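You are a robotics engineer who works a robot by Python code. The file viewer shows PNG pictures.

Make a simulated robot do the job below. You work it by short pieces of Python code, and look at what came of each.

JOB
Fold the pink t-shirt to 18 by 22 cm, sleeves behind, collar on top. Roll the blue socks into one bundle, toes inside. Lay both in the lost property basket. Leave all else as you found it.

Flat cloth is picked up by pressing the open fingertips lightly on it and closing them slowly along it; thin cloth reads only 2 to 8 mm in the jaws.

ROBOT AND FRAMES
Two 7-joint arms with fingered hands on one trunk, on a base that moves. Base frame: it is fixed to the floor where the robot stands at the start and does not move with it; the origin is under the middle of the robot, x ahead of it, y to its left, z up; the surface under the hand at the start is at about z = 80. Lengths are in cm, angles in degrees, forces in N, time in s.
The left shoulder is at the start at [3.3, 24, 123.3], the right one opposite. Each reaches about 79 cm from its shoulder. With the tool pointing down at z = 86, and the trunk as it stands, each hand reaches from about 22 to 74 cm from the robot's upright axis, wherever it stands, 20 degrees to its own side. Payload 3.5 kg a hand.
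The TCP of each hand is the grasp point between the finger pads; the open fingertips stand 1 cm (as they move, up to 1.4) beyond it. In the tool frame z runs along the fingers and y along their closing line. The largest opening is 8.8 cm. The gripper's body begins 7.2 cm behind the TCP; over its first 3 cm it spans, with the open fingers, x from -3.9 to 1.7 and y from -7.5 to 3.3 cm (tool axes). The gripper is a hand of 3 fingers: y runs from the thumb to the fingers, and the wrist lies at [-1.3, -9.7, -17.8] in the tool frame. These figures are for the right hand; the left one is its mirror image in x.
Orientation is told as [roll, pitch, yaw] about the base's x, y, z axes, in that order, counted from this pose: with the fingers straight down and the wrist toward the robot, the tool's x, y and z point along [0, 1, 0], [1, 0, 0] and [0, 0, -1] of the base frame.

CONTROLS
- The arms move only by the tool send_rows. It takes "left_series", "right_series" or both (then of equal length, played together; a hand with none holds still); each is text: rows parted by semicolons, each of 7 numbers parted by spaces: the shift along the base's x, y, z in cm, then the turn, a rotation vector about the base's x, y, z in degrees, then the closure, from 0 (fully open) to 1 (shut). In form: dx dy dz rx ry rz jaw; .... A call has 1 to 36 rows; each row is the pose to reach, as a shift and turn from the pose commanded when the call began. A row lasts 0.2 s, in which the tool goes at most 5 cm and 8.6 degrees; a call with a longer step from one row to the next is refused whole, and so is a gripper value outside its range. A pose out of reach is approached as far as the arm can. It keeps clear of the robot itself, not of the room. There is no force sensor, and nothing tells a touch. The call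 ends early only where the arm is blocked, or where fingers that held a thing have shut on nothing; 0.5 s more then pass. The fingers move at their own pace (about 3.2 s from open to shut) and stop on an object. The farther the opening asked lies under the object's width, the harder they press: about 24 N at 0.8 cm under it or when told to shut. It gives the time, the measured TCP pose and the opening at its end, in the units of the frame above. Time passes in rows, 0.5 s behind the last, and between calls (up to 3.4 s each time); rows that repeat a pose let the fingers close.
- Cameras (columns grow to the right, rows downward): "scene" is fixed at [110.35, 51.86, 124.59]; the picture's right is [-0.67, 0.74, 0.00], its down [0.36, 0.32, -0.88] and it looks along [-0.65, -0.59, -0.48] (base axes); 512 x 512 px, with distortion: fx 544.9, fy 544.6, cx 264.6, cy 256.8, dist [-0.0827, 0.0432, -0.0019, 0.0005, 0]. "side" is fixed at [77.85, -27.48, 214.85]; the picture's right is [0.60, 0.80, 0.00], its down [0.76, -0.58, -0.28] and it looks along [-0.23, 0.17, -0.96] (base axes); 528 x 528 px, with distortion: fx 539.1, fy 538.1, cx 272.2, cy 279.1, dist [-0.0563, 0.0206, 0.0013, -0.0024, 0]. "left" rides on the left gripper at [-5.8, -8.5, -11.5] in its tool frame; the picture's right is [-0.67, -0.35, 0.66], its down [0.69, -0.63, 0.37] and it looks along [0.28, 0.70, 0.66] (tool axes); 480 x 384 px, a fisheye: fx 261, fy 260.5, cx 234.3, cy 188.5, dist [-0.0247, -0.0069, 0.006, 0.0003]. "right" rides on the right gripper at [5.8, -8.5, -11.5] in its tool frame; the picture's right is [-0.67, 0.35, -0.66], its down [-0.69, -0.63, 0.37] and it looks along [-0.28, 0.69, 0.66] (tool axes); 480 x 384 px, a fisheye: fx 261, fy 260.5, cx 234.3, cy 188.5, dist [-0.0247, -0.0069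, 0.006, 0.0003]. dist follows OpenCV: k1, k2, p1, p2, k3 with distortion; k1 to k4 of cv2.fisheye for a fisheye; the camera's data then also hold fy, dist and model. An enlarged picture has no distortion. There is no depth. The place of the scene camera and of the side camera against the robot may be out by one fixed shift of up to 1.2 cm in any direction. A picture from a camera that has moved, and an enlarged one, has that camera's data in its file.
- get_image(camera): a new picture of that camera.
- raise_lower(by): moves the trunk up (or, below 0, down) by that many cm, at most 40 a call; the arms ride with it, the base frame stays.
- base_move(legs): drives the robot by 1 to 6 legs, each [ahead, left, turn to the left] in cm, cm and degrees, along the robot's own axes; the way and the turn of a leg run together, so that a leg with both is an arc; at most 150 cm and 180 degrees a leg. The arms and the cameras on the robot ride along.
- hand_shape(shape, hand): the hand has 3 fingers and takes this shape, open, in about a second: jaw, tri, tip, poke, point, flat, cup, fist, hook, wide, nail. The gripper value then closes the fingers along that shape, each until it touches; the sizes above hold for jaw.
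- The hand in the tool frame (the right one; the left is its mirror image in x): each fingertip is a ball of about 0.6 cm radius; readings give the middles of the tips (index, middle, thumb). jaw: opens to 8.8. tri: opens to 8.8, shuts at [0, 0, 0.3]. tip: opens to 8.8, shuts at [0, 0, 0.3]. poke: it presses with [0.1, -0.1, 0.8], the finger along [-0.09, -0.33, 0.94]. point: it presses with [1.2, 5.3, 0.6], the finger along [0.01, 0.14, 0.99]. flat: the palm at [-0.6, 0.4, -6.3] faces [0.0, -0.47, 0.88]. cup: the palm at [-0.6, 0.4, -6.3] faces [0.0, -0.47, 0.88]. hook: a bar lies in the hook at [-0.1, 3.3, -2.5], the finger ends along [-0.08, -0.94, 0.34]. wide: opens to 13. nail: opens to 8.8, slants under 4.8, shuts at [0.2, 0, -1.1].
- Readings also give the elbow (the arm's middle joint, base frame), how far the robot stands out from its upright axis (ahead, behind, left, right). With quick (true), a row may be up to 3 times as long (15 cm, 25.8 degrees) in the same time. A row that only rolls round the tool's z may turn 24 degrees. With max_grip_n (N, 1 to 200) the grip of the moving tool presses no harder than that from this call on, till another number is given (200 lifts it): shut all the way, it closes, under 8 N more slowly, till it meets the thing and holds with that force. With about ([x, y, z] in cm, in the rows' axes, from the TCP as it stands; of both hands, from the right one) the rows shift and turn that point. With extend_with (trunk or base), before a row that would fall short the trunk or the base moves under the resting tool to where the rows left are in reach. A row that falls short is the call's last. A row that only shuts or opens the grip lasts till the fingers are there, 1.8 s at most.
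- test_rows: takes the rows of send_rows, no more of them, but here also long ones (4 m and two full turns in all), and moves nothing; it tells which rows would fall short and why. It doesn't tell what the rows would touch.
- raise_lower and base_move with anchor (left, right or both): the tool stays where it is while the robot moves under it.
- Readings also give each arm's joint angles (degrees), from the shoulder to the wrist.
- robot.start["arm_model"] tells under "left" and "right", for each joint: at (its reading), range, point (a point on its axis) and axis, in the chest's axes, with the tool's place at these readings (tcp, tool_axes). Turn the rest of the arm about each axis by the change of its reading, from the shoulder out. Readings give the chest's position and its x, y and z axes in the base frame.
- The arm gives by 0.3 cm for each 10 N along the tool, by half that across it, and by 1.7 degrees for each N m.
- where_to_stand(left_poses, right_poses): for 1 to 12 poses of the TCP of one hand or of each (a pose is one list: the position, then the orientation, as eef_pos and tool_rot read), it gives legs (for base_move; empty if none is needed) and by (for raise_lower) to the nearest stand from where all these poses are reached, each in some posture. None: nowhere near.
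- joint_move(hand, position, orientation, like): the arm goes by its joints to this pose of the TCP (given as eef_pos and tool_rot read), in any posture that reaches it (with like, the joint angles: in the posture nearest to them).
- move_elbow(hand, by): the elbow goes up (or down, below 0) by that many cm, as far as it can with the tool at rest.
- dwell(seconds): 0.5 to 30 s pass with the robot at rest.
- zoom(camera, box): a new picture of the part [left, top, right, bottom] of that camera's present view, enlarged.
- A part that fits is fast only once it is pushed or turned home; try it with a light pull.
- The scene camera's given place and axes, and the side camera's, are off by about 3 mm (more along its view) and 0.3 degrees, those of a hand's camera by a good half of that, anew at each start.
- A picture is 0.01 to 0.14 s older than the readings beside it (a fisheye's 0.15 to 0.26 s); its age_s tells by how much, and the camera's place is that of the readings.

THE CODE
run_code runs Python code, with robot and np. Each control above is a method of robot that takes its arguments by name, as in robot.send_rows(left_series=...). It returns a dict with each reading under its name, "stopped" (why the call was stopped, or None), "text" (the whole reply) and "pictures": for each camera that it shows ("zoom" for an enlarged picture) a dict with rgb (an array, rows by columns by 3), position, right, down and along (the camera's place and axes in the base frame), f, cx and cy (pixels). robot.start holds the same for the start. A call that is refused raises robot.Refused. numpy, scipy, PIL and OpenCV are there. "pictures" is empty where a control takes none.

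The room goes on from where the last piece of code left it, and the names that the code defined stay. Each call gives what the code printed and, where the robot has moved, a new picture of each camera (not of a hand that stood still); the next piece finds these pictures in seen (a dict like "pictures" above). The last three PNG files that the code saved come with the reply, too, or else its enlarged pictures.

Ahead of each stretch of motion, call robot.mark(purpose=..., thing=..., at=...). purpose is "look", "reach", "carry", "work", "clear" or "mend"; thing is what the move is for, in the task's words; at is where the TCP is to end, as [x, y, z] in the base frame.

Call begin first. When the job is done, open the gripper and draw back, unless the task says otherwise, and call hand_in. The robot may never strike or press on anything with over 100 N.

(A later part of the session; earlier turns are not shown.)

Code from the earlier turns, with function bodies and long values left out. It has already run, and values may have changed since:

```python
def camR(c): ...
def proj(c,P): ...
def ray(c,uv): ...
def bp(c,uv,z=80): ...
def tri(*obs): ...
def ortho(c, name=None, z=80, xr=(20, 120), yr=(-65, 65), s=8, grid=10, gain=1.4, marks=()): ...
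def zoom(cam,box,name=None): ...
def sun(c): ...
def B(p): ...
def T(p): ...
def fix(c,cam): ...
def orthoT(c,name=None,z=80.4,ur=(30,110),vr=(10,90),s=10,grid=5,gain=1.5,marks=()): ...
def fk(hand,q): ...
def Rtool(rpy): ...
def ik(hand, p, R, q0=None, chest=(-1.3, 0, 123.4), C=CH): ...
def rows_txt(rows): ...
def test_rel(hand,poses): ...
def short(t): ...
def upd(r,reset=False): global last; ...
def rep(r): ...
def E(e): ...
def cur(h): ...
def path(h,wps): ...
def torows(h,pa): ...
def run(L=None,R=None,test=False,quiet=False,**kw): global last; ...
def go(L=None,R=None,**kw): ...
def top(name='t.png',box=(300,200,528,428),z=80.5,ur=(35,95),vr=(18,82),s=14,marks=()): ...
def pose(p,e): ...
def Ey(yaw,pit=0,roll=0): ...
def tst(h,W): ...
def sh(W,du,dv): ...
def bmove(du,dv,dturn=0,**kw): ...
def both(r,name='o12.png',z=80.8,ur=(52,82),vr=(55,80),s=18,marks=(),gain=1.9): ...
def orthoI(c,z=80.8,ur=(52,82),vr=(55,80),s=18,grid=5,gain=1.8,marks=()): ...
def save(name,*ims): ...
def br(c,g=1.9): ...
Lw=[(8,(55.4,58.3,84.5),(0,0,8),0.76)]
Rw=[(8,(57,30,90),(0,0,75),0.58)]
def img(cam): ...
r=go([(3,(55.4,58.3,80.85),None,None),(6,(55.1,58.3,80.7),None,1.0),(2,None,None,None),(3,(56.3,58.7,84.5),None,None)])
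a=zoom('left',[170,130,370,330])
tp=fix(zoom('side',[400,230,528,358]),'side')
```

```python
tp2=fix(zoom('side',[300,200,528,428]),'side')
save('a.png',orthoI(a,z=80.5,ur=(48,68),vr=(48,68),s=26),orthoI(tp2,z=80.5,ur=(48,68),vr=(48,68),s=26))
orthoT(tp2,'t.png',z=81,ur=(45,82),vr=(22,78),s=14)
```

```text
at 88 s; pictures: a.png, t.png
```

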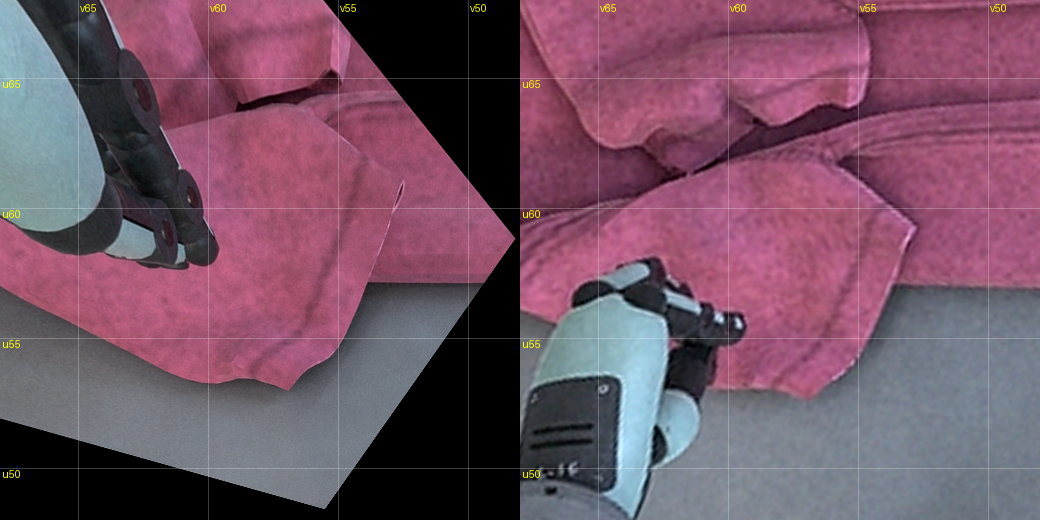

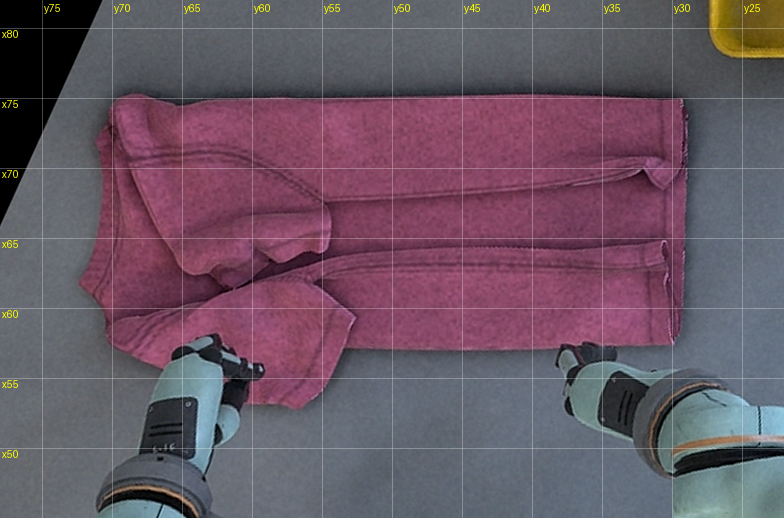

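```python
robot.mark(purpose='mend',thing='pink t-shirt',at=B([57,58.8,85]).round(1).tolist())
r=go([(4,(55.0,58.3,83.3),None,0.61),(3,(54.95,58.3,80.75),None,None),(1,None,None,None),(9,(55.5,58.35,80.7),None,1.0),(2,None,None,None),(3,(56.8,58.8,84.5),None,None)])
a=zoom('left',[170,130,370,330]); tp=fix(zoom('side',[400,230,528,358]),'side'); save('a.png',br(a),br(tp))
```

```text
t 93.9 stopped None
  left [56.81 58.8  84.5 ] [ 0.1 -0.1  8. ] open 0.29 elbow [ 35.  84. 111.] q [ 40.  58. -69. 118.  41. -86. 113.] tips [[-0.61, 0.77, 0.25], [0.84, 0.34, 0.13], [-0.11, -0.38, 0.16]]
  right [57.05 30.18 90.03] [ 0.1  0.  74.7] open 3.72 elbow [ 47.   1. 127.] q [  91.   49. -115.  106.   91.  -14.    1.] tips [[0.38, 2.32, 0.27], [-0.92, 2.5, 0.26], [0.01, -2.5, 0.21]]
  base [15.  37.6] -0.1 chest [ 14.   37.5 123.4] [-30.9, 14.5]
at 94 s; pictures: scene, left, side, a.png
```

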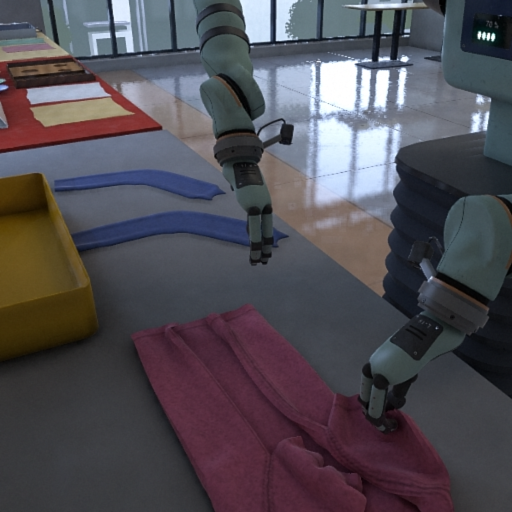

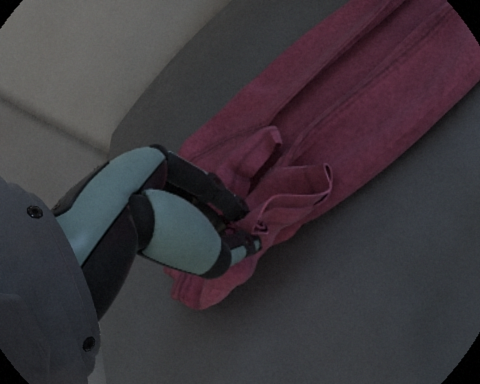

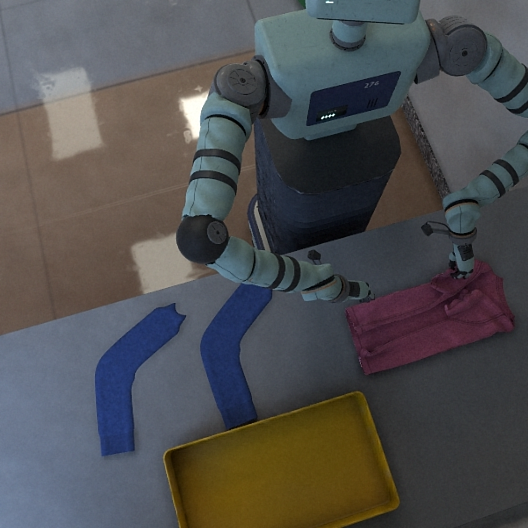

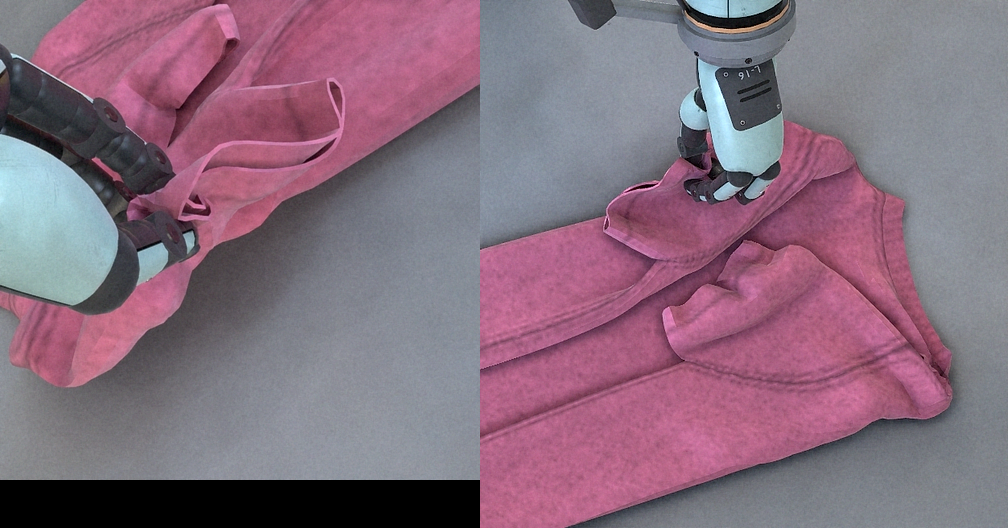

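```python
robot.mark(purpose='mend',thing='pink t-shirt',at=B([69,63,82.8]).round(1).tolist())
Lw=[(3,(59.5,60.2,89),(0,5,6),None),(3,(64.5,62,89.3),(0,12,3),None),(4,(68.8,62.9,84),(0,16,0),None),(1,(69.0,62.9,83),None,None)]
go(Lw,None,test=True)
r=go(Lw)
a=zoom('left',[170,100,430,360]); save('a.png',br(a)); tp=top(z=81,ur=(45,82),vr=(22,78))
```

```text
left rows 11 max step 2.25 2.5
every row is in reach
t 96.6 stopped None
  left [68.94 62.94 83.01] [ 0.  15.9 -0.2] open 0.18 elbow [ 41.  79. 112.] q [ 54.  49. -66.  77.  74. -66.  63.] tips [[-0.67, 0.98, 0.27], [0.85, 0.34, 0.25], [-0.28, -0.34, 0.16]]
  right [57.07 30.16 90.04] [ 0.1  0.  74.7] open 3.72 elbow [ 47.   1. 127.] q [  91.   49. -115.  106.   91.  -14.    2.] tips [[0.38, 2.32, 0.27], [-0.92, 2.5, 0.26], [0.01, -2.5, 0.21]]
  base [15.  37.6] -0.1 chest [ 14.1  37.4 123.4] [-30.9, 14.5]
at 97 s; pictures: scene, left, side, a.png, t.png
```

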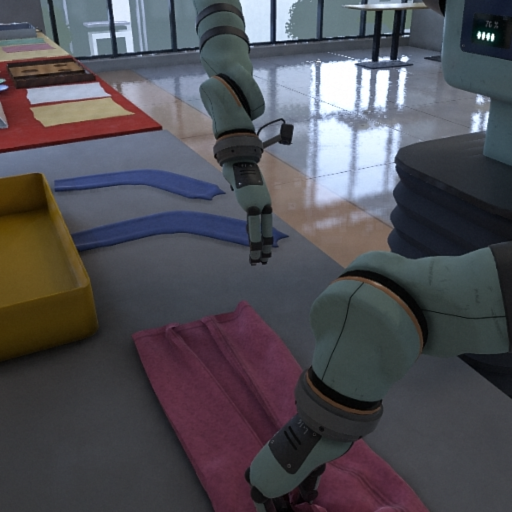

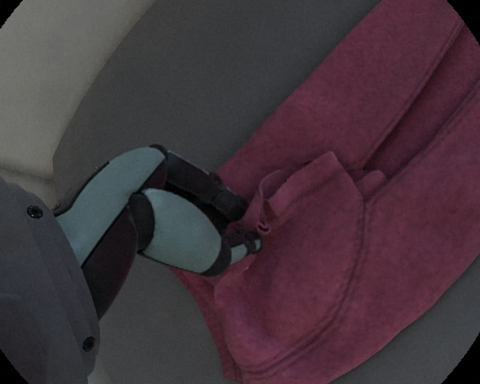

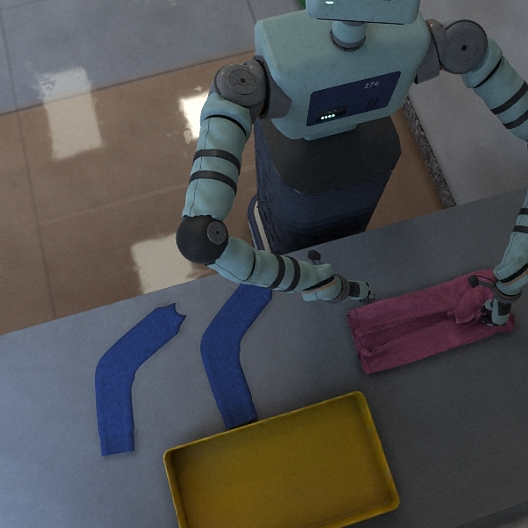

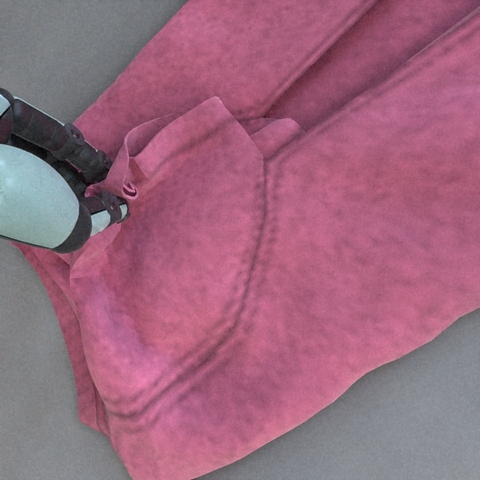

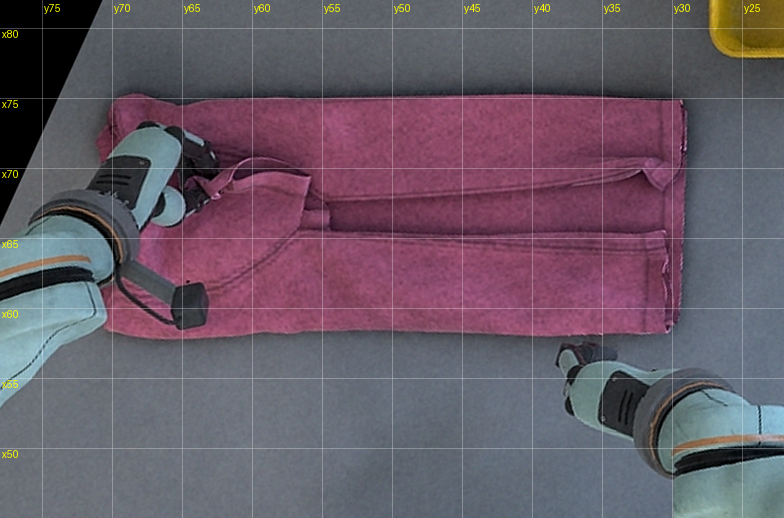

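```python
robot.mark(purpose='clear',thing='pink t-shirt',at=B([72,34,88]).round(1).tolist())
Lw=[(3,(67.4,62.8,82.0),(0,10,0),None),(4,(68.4,62.7,82.6),(0,4,0),0.62),(3,(72.0,61.6,83.4),(0,-2,0),None),(3,(72.5,58,88),(0,-5,-10),0.58),(10,(72.8,32,87),Ey(-85,-12,4),None)]
go(Lw,None,test=True)
r=go(Lw)
tp=top(z=81,ur=(45,82),vr=(22,78)); a=zoom('left',[200,150,434,384]); b=zoom('right',[130,180,334,384]); save('a.png',br(a),br(b))
```

```text
left rows 23 max step 3.58 7.5
every row is in reach
t 102.5 stopped None
  left [72.87 31.95 86.95] [ 12.3   2.7 -84.2] open 3.51 elbow [ 48.  58. 113.] q [ 72.  12. -72.  43. 106. -50. -41.] tips [[-0.51, 2.33, 0.3], [1.04, 2.42, 0.39], [0.09, -2.45, 0.28]]
  right [57.08 30.03 90.02] [ 0.1 -0.1 74.7] open 3.72 elbow [ 47.   1. 127.] q [  91.   49. -115.  106.   90.  -14.    2.] tips [[0.38, 2.32, 0.27], [-0.92, 2.5, 0.26], [0.01, -2.5, 0.21]]
  base [15.  37.6] -0.1 chest [ 14.1  37.3 123.4] [-30.9, 14.5]
at 102 s; pictures: scene, left, side, t.png, a.png
```

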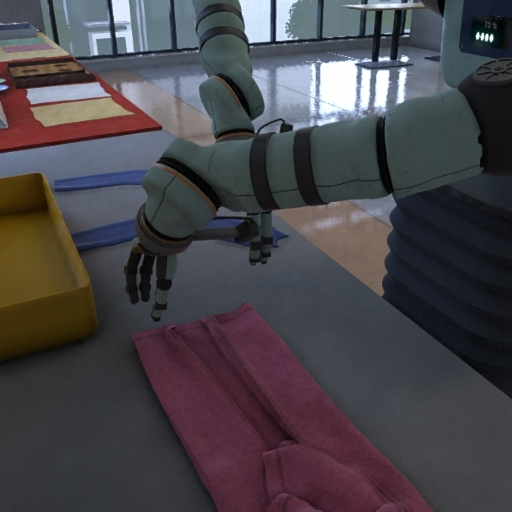

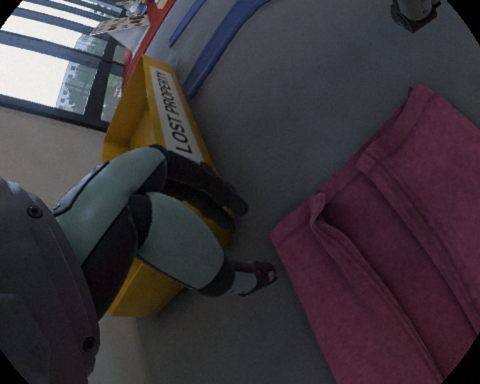

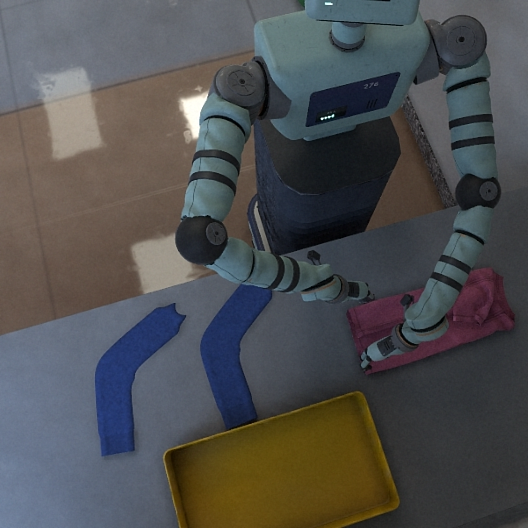

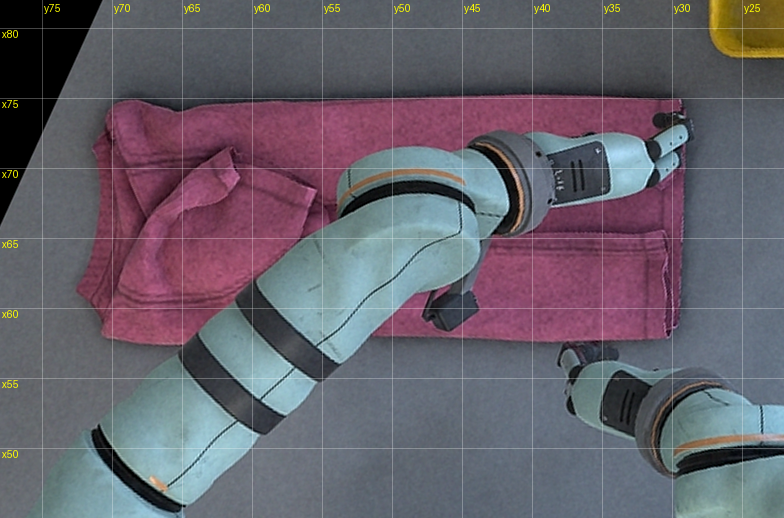

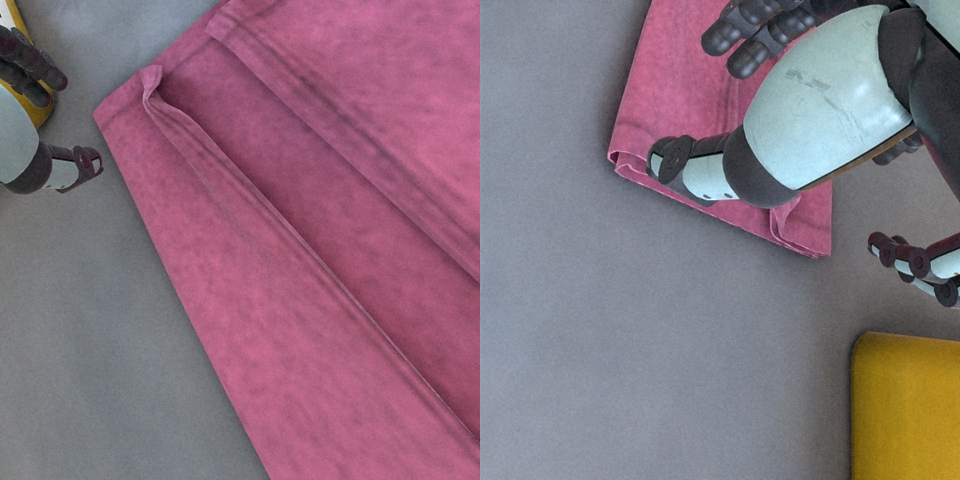

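```python
robot.mark(purpose='reach',thing='pink t-shirt',at=B([73,31,81]).round(1).tolist())
Lw=[(3,(73.0,31.1,84),Ey(-86,-9,5),0.57),(3,(73.0,31.1,80.95),None,None),(1,None,None,None)]
Rw=[(3,(59.8,31.4,84.3),Ey(88,0,5),0.57),(3,(59.8,31.4,80.9),None,None),(1,None,None,None)]
go(Lw,Rw,test=True)
r=go(Lw,Rw)
a=zoom('left',[175,150,345,320]); b=zoom('right',[140,160,310,330]); save('a.png',br(a),br(b))
```

```text
left rows 7 max step 1.24 1.1
right rows 7 max step 2.63 4.7
left hand would fall short: row 3, 4, 5, 6, 7 (row 3: the arm is stretched; short by 0.5 cm and 1.0 degrees; the last pose is in reach with the trunk moved by -10.0 cm; with extend_with the robot looks for a place from which the rows are in reach)
t 104.3 stopped None
  left [73.13 31.13 84.4 ] [  9.9   3.9 -85. ] open 3.59 elbow [ 46.  50. 113.] q [ 74.  -3. -64.  13. 114. -56. -60.] tips [[-0.51, 2.33, 0.3], [1.04, 2.42, 0.39], [0.09, -2.45, 0.28]]
  right [59.76 31.43 84.31] [ 0.1 -5.2 88.1] open 3.8 elbow [ 45.   0. 115.] q [ 67.  43. -89.  85. 125. -35. -50.] tips [[0.47, 2.55, 0.33], [-0.92, 2.5, 0.26], [-0.03, -2.58, 0.14]]
  base [15.  37.6] -0.1 chest [ 14.1  37.3 123.4] [-30.9, 14.5]
at 104 s; pictures: scene, right, left, side, a.png
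```

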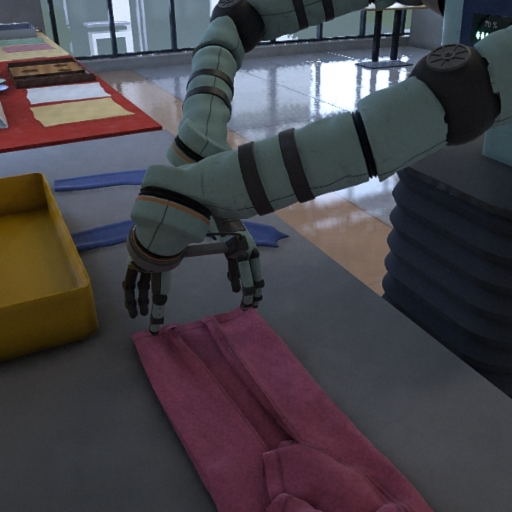

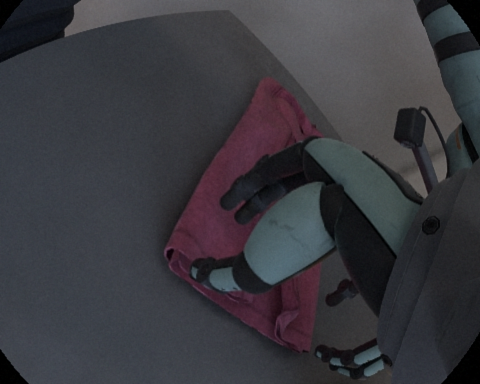

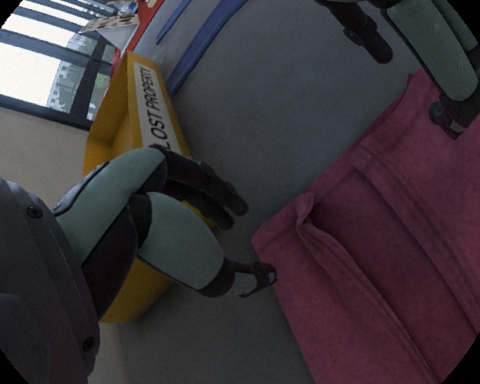

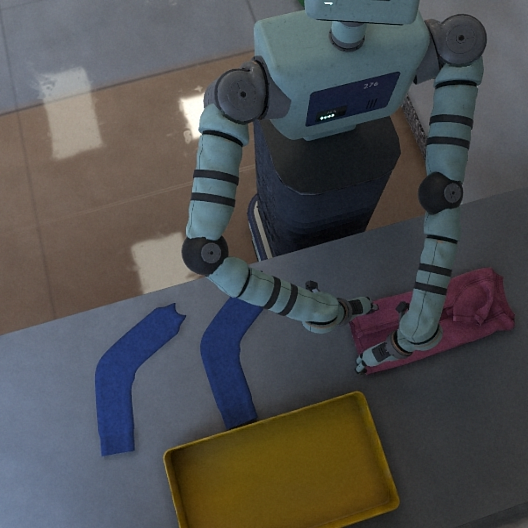

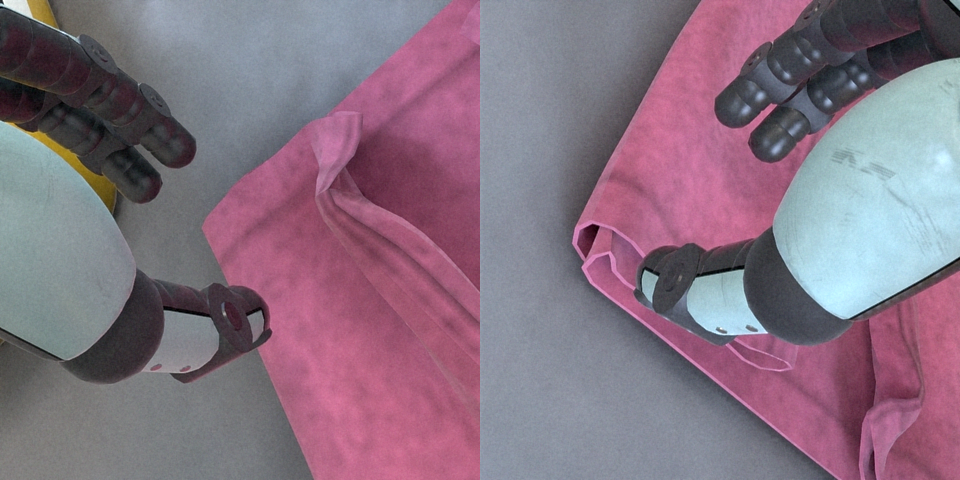

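```python
robot.mark(purpose='reach',thing='pink t-shirt',at=B([73,31,81]).round(1).tolist())
r=robot.raise_lower(by=-10,anchor='both'); upd(r,True); rep(r); print(r['chest axes'], r['stands out'])
def ok(L=None,R=None):
    pas={h:path(h,W) for h,W in (('left',L),('right',R)) if W is not None}
    t=robot.test_rows(**{h+'_series':rows_txt(torows(h,pa)) for h,pa in pas.items()})['text']
    good=t.startswith('every row is in reach')
    if not good: print('\n'.join(l for l in t.split('\n') if 'fingertips at' not in l))
    return good
def safe(L=None,R=None,**kw):
    if ok(L,R): return go(L,R,**kw)
    print('NOT RUN'); return None
Lw=[(3,(73.0,31.1,80.9),Ey(-86,-4,5),None),(1,None,None,None)]
Rw=[(3,(59.8,31.4,80.85),Ey(88,0,5),None),(1,None,None,None)]
r=safe(Lw,Rw)
a=zoom('left',[175,150,345,320]); b=zoom('right',[140,160,310,330]); save('a.png',br(a),br(b))
```

```text
t 106.4 stopped None
  left [73.01 31.23 84.62] [ 10.    3.9 -85. ] open 3.59 elbow [ 53.  62. 108.] q [ 85.  24. -75.  65. 106. -56. -20.] tips [[-0.51, 2.33, 0.3], [1.04, 2.42, 0.39], [0.09, -2.45, 0.28]]
  right [59.76 31.41 84.43] [ 0.1 -5.2 88.1] open 3.8 elbow [ 48.  -3. 114.] q [ 87.  57. -94. 106. 120. -33. -32.] tips [[0.47, 2.55, 0.33], [-0.92, 2.5, 0.26], [-0.03, -2.58, 0.14]]
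  base [15.  37.6] -0.1 chest [ 17.2  37.3 113.2] [-20.9, 24.5]
[[0.9228, -0.3494, -0.1626], [0.3542, 0.9352, 0.0007], [0.1518, -0.0583, 0.9867]] [61.0, 26.0, 32.0, 48.0]
t 107.6 stopped None
  left [72.9  30.96 81.13] [  4.1   4.3 -85.9] open 3.69 elbow [ 52.  59. 105.] q [ 82.  17. -72.  51. 113. -61. -29.] tips [[-0.48, 2.28, 0.24], [1.04, 2.42, 0.39], [0.0, -2.64, 0.29]]
  right [59.76 31.39 81.15] [ 0.  -5.  88.1] open 3.85 elbow [ 48.  -2. 111.] q [ 82.  54. -94. 102. 119. -32. -35.] tips [[0.47, 2.55, 0.33], [-0.92, 2.5, 0.26], [-0.03, -2.58, 0.14]]
  base [15.  37.6] -0.1 chest [ 17.   37.3 113.2] [-20.9, 24.5]
at 108 s; pictures: scene, right, left, side, a.png
```

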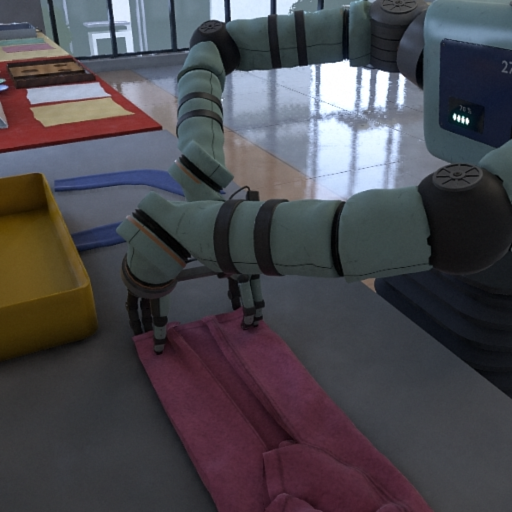

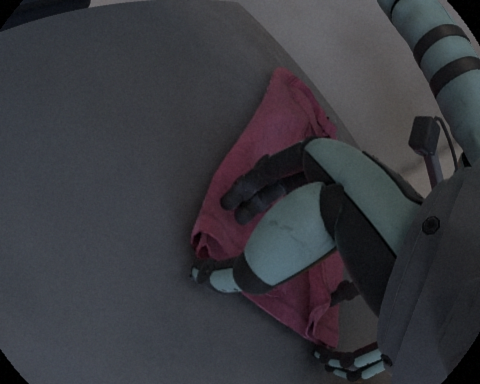

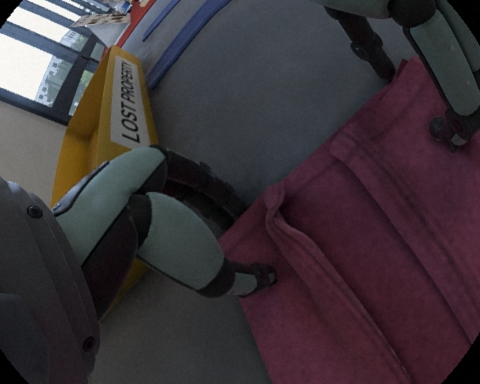

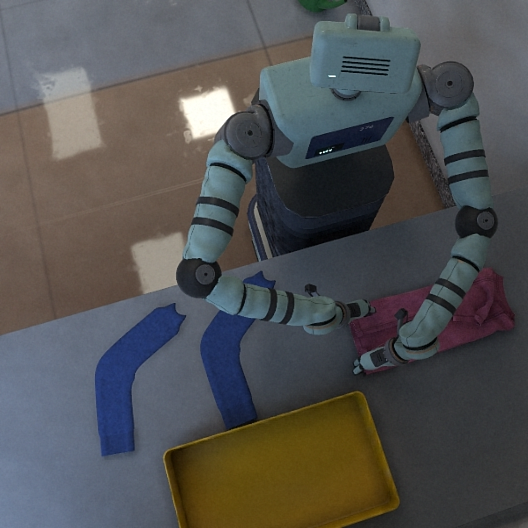

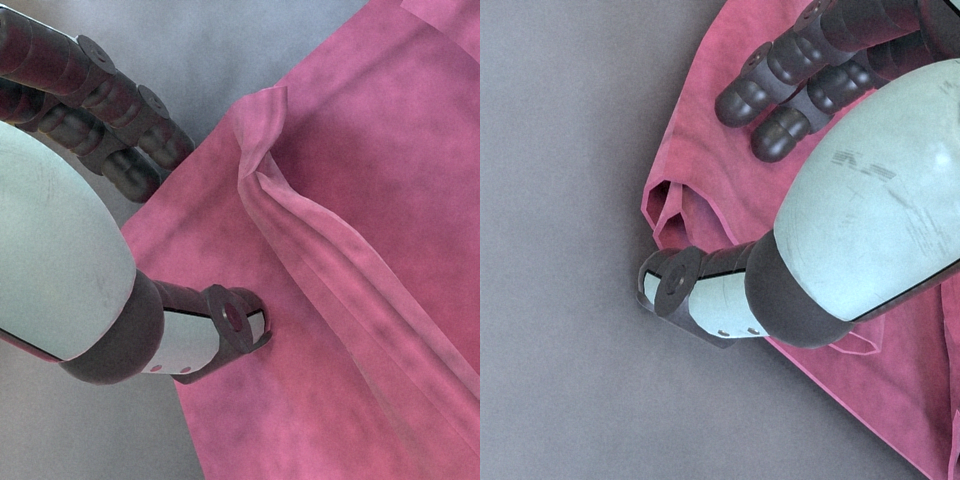

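```python
robot.mark(purpose='work',thing='pink t-shirt',at=B([73,43,97]).round(1).tolist())
r=safe([(9,(73.0,32.3,80.8),None,1.0),(2,None,None,None),(3,(73.1,33.0,84.5),None,None)],[(9,(59.8,32.6,80.75),None,1.0),(2,None,None,None),(3,(59.7,33.2,84.5),None,None)])
a=zoom('left',[175,110,405,340]); b=zoom('right',[130,160,354,384]); save('a.png',br(a),br(b))
```

```text
t 111.3 stopped None
  left [73.11 33.04 84.36] [  4.2   4.8 -85.9] open 0.47 elbow [ 52.  62. 107.] q [ 84.  23. -71.  59. 114. -64. -24.] tips [[-0.29, 0.88, 0.25], [1.12, 0.86, 0.29], [0.04, -0.62, 0.14]]
  right [59.72 33.23 84.44] [ 0.4 -4.9 88.1] open 0.47 elbow [ 49.  -2. 113.] q [ 88.  54. -94. 105. 118. -33. -28.] tips [[0.57, 0.79, 0.31], [-0.8, 0.95, 0.42], [0.25, -0.44, 0.09]]
  base [15.  37.6] -0.1 chest [ 17.3  37.3 113.2] [-20.9, 24.5]
at 112 s; pictures: scene, right, left, side, a.png
```

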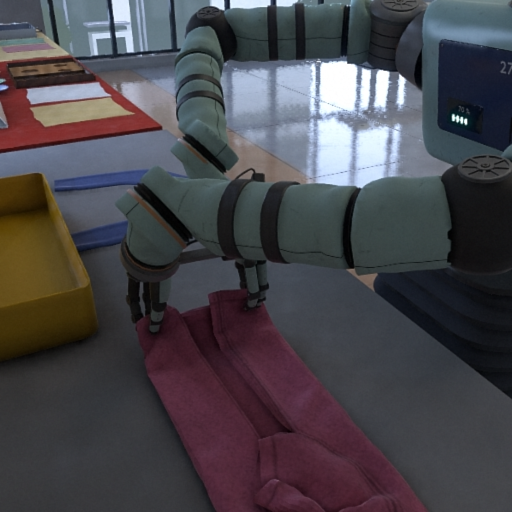

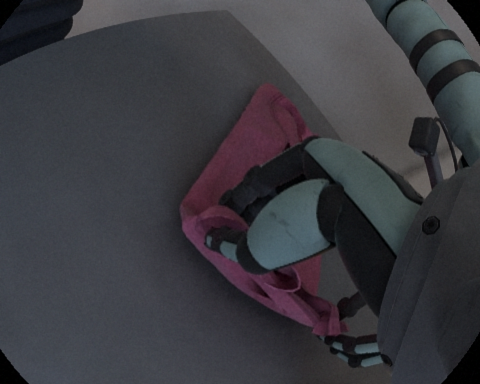

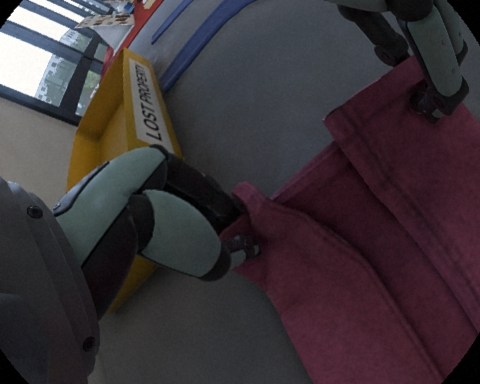

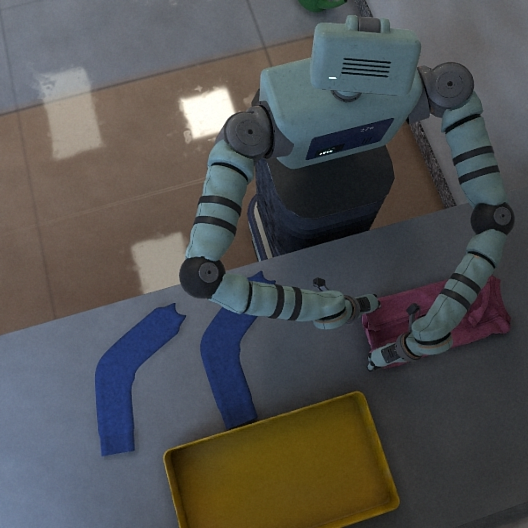

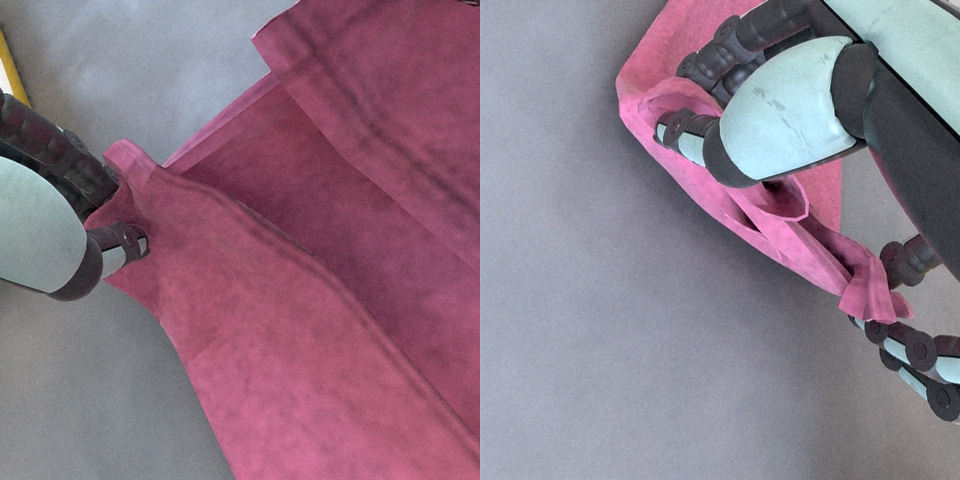

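```python
r=safe([(4,(73.3,36,91),Ey(-86,-4,0),None),(4,(73.4,42.5,96.8),Ey(-86,-4,-4),None)],[(4,(59.5,36,91),Ey(88,0,0),None),(4,(59.4,42.5,96.8),Ey(88,0,-4),None)])
tp=top(z=81,ur=(45,82),vr=(22,78)); b=zoom('scene',[120,170,400,450]); save('a.png',br(b))
```

```text
t 114.3 stopped None
  left [73.38 42.54 96.63] [  3.4  -3.9 -86.1] open 0.29 elbow [ 51.  72. 112.] q [ 85.  45. -62.  76. 129. -73. -25.] tips [[-0.53, 0.82, 0.45], [1.06, 0.65, 0.32], [-0.06, -0.55, 0.1]]
  right [59.39 42.52 96.68] [-0.   4.1 87.9] open 0.47 elbow [ 51.   8. 124.] q [113.  41. -96. 100. 127. -45.  -4.] tips [[0.7, 0.76, 0.26], [-0.8, 0.95, 0.42], [0.25, -0.44, 0.09]]
  base [15.  37.6] -0.1 chest [ 17.2  37.4 113.2] [-20.9, 24.5]
at 114 s; pictures: scene, right, left, side, t.png, a.png
```

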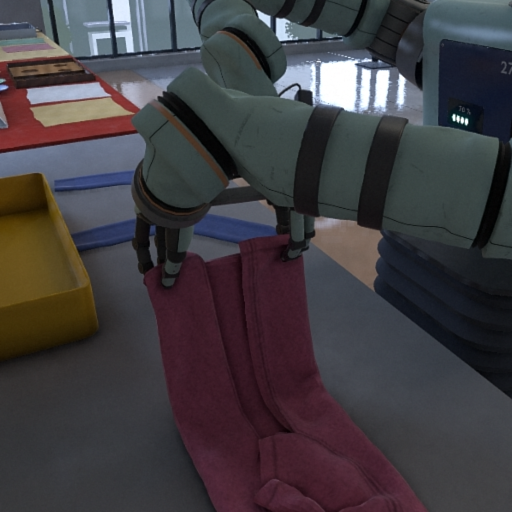

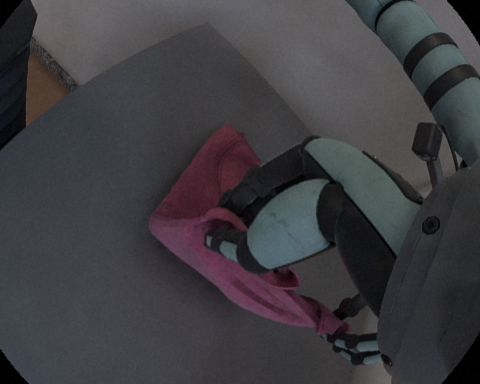

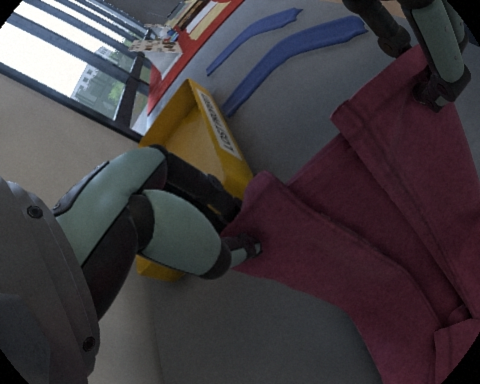

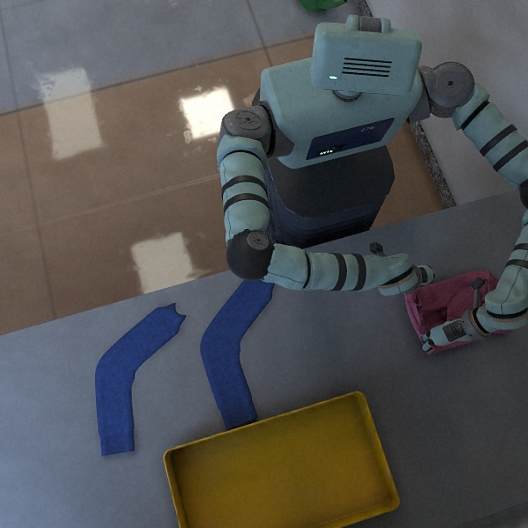

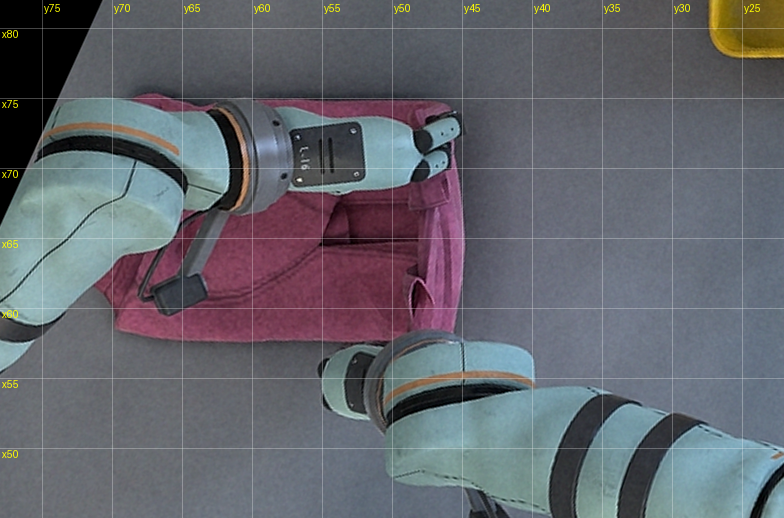

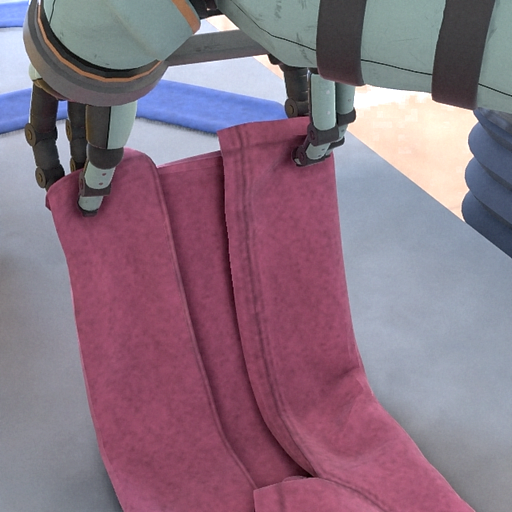

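```python
robot.mark(purpose='work',thing='pink t-shirt',at=B([73.4,67.5,84.5]).round(1).tolist())
r=bmove(0,13.5)
Lw=[(4,(73.4,62.5,92),Ey(-86,-4,-14),None),(4,(73.4,66.8,85.8),Ey(-86,-4,-24),None)]
Rw=[(4,(59.4,62.5,92),Ey(88,0,-12),None),(4,(59.4,66.8,85.8),Ey(88,0,-20),None)]
r=safe(Lw,Rw)
tp=top(z=82,ur=(45,82),vr=(35,78),s=16); a=zoom('left',[175,60,480,365]); b=zoom('right',[60,130,354,384]); save('a.png',br(a),br(b))
```

```text
t 116.2 stopped None
  left [73.39 55.84 96.63] [  3.7  -4.2 -86.2] open 0.26 elbow [ 51.  86. 112.] q [ 84.  45. -62.  76. 129. -72. -25.] tips [[-0.53, 0.82, 0.45], [1.06, 0.65, 0.32], [0.01, -0.58, 0.06]]
  right [59.41 55.88 96.68] [-0.   4.1 87.9] open 0.47 elbow [ 51.  21. 124.] q [113.  41. -96. 100. 127. -45.  -4.] tips [[0.7, 0.76, 0.26], [-0.8, 0.95, 0.42], [0.25, -0.44, 0.09]]
  base [14.9 50.8] -0.2 chest [ 17.3  50.8 113.2] [-21.0, 24.5]
t 119.1 stopped None
  left [73.39 66.68 85.83] [  2.5 -24.  -87.4] open 0.26 elbow [ 45.  91. 102.] q [ 58.  47. -44.  64. 146. -77. -61.] tips [[-0.52, 0.84, 0.38], [1.06, 0.65, 0.32], [-0.09, -0.52, 0.13]]
  right [59.34 66.79 85.79] [-0.6 19.7 87.9] open 0.44 elbow [ 51.  39. 117.] q [ 111.    6. -102.   66.  130.  -56.    1.] tips [[0.5, 0.76, 0.31], [-0.87, 0.87, 0.33], [0.01, -0.52, 0.07]]
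  base [14.9 50.8] -0.3 chest [ 17.2  50.9 113.2] [-21.0, 24.5]
at 120 s; pictures: scene, right, left, side, t.png, a.png
```

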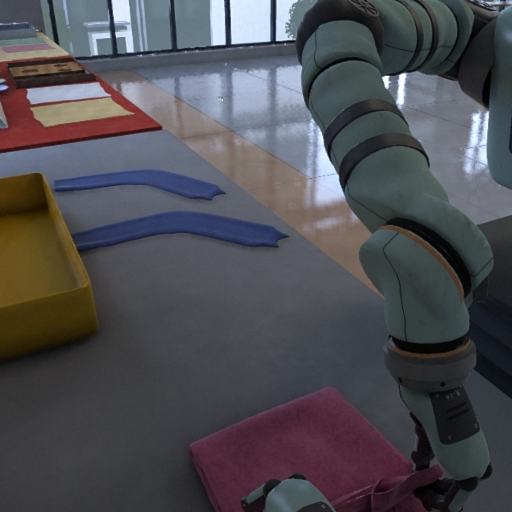

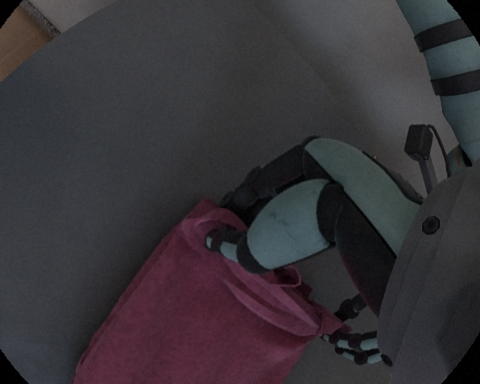

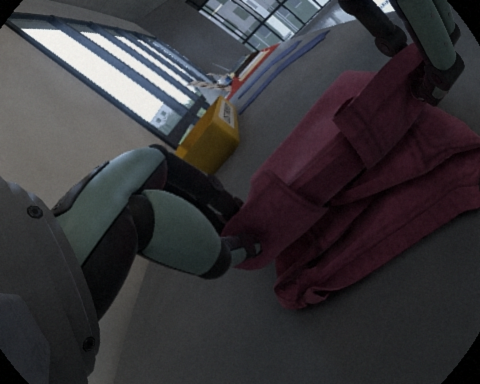

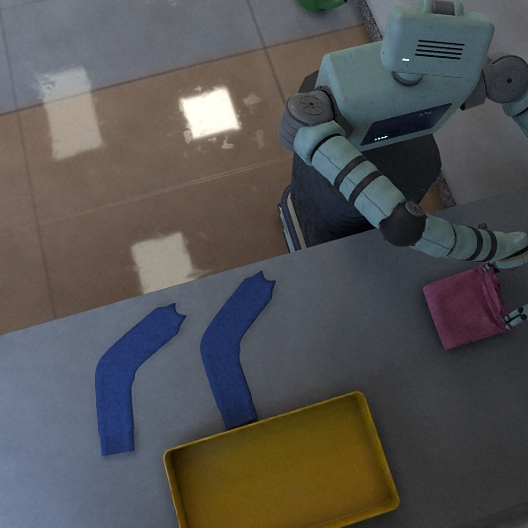

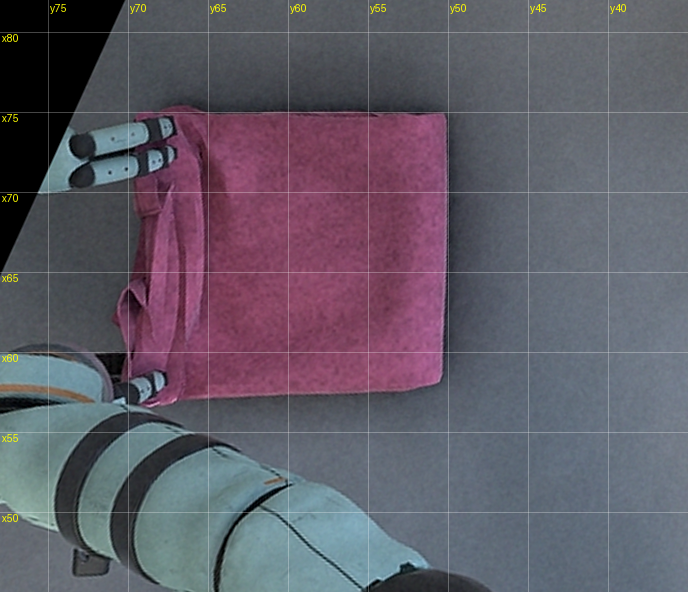

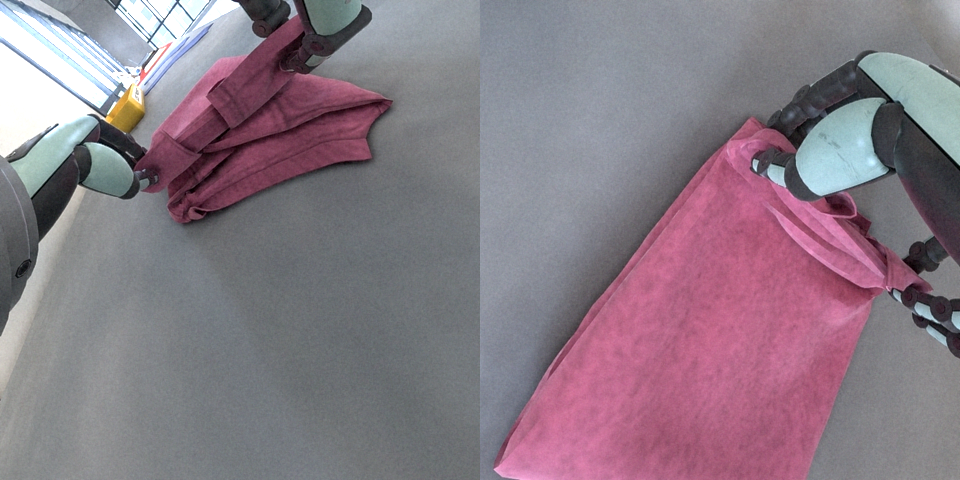

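```python
robot.mark(purpose='work',thing='pink t-shirt',at=B([73.4,66.4,82.6]).round(1).tolist())
Lw=[(3,(73.4,66.2,82.7),Ey(-86,-4,-20),None),(4,(73.3,67.3,83.2),Ey(-86,-4,-12),0.65),(4,(72.8,71.8,83.6),Ey(-86,-4,-4),None),(3,(72.5,71,89),Ey(-86,-4,0),None)]
Rw=[(3,(59.5,66.2,82.7),Ey(88,0,-16),None),(4,(59.6,67.3,83.2),Ey(88,0,-10),0.65),(4,(60.2,71.8,83.6),Ey(88,0,-2),None),(3,(60,71,89),Ey(88,0,0),None)]
r=safe(Lw,Rw)
tp=top(z=82,ur=(45,82),vr=(35,78),s=16); a=zoom('left',[220,60,480,320]); b=zoom('right',[80,180,320,384]); save('a.png',br(a),br(b))
```

```text
t 124.4 stopped None
  left [72.41 70.93 89.04] [  4.   -0.4 -85.9] open 3.04 elbow [ 46.  93. 108.] q [ 69.  58. -55.  78. 131. -77. -40.] tips [[-0.47, 2.13, 0.3], [0.93, 2.08, 0.33], [-0.02, -2.22, 0.22]]
  right [59.99 71.03 89.03] [-0.1 -0.1 88. ] open 3.07 elbow [ 52.  35. 116.] q [107.  12. -96.  72. 123. -39.  -7.] tips [[0.44, 2.09, 0.32], [-0.9, 2.26, 0.26], [0.02, -2.21, 0.24]]
  base [14.9 50.8] -0.3 chest [ 17.3  50.9 113.2] [-21.0, 24.5]
at 124 s; pictures: scene, right, left, side, t.png, a.png
```

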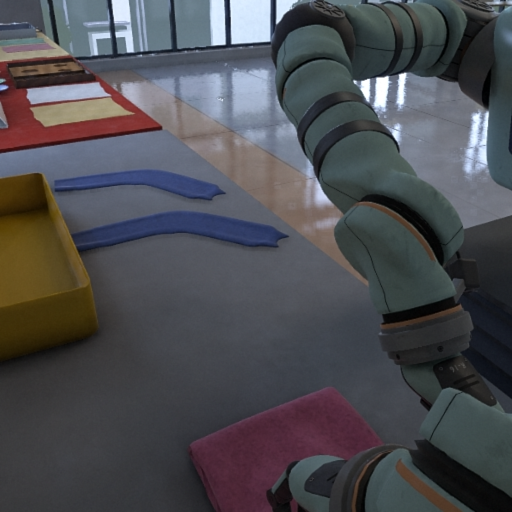

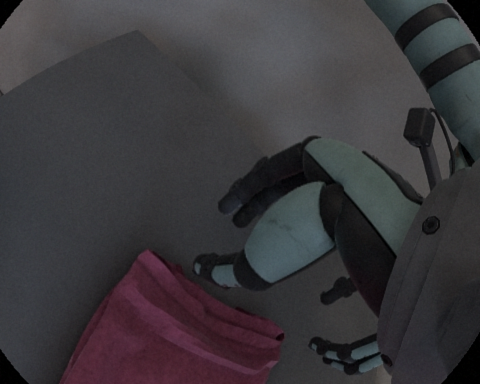

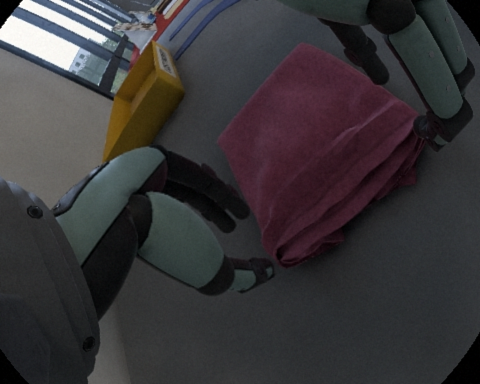

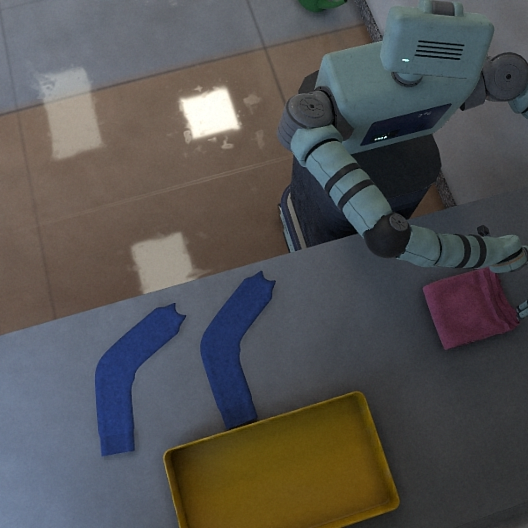

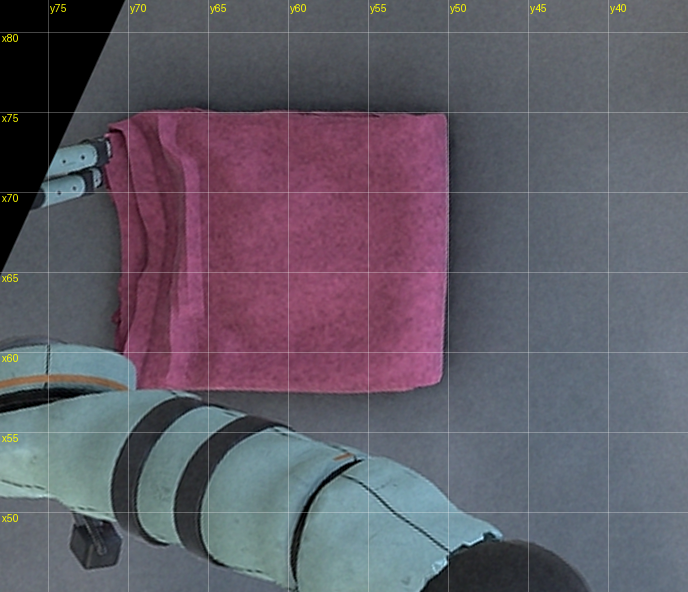

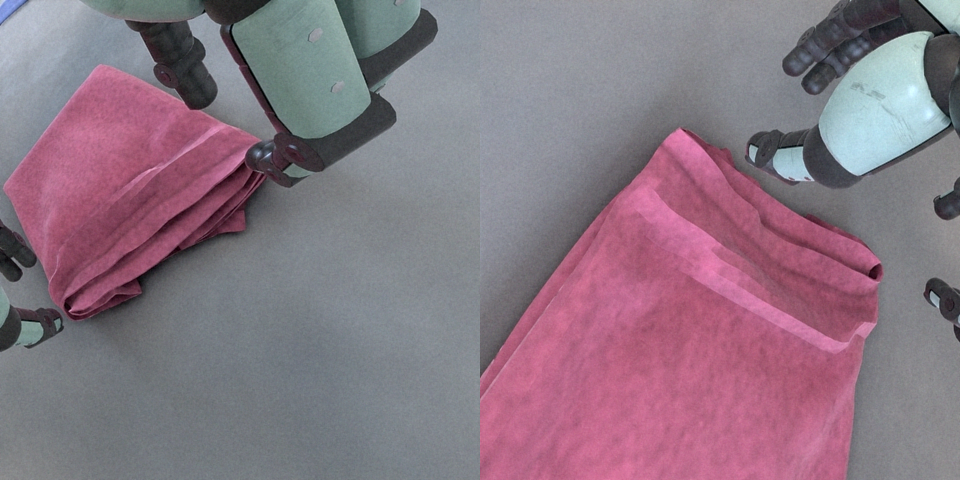

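```python
b=fix(zoom('scene',[175,365,345,512]),'scene'); c=fix(zoom('side',[410,255,520,365]),'side'); a=zoom('left',[200,30,340,170])
save('a.png',br(b),br(c)); save('b.png',br(a))
```

```text
at 124 s; pictures: a.png, b.png
```

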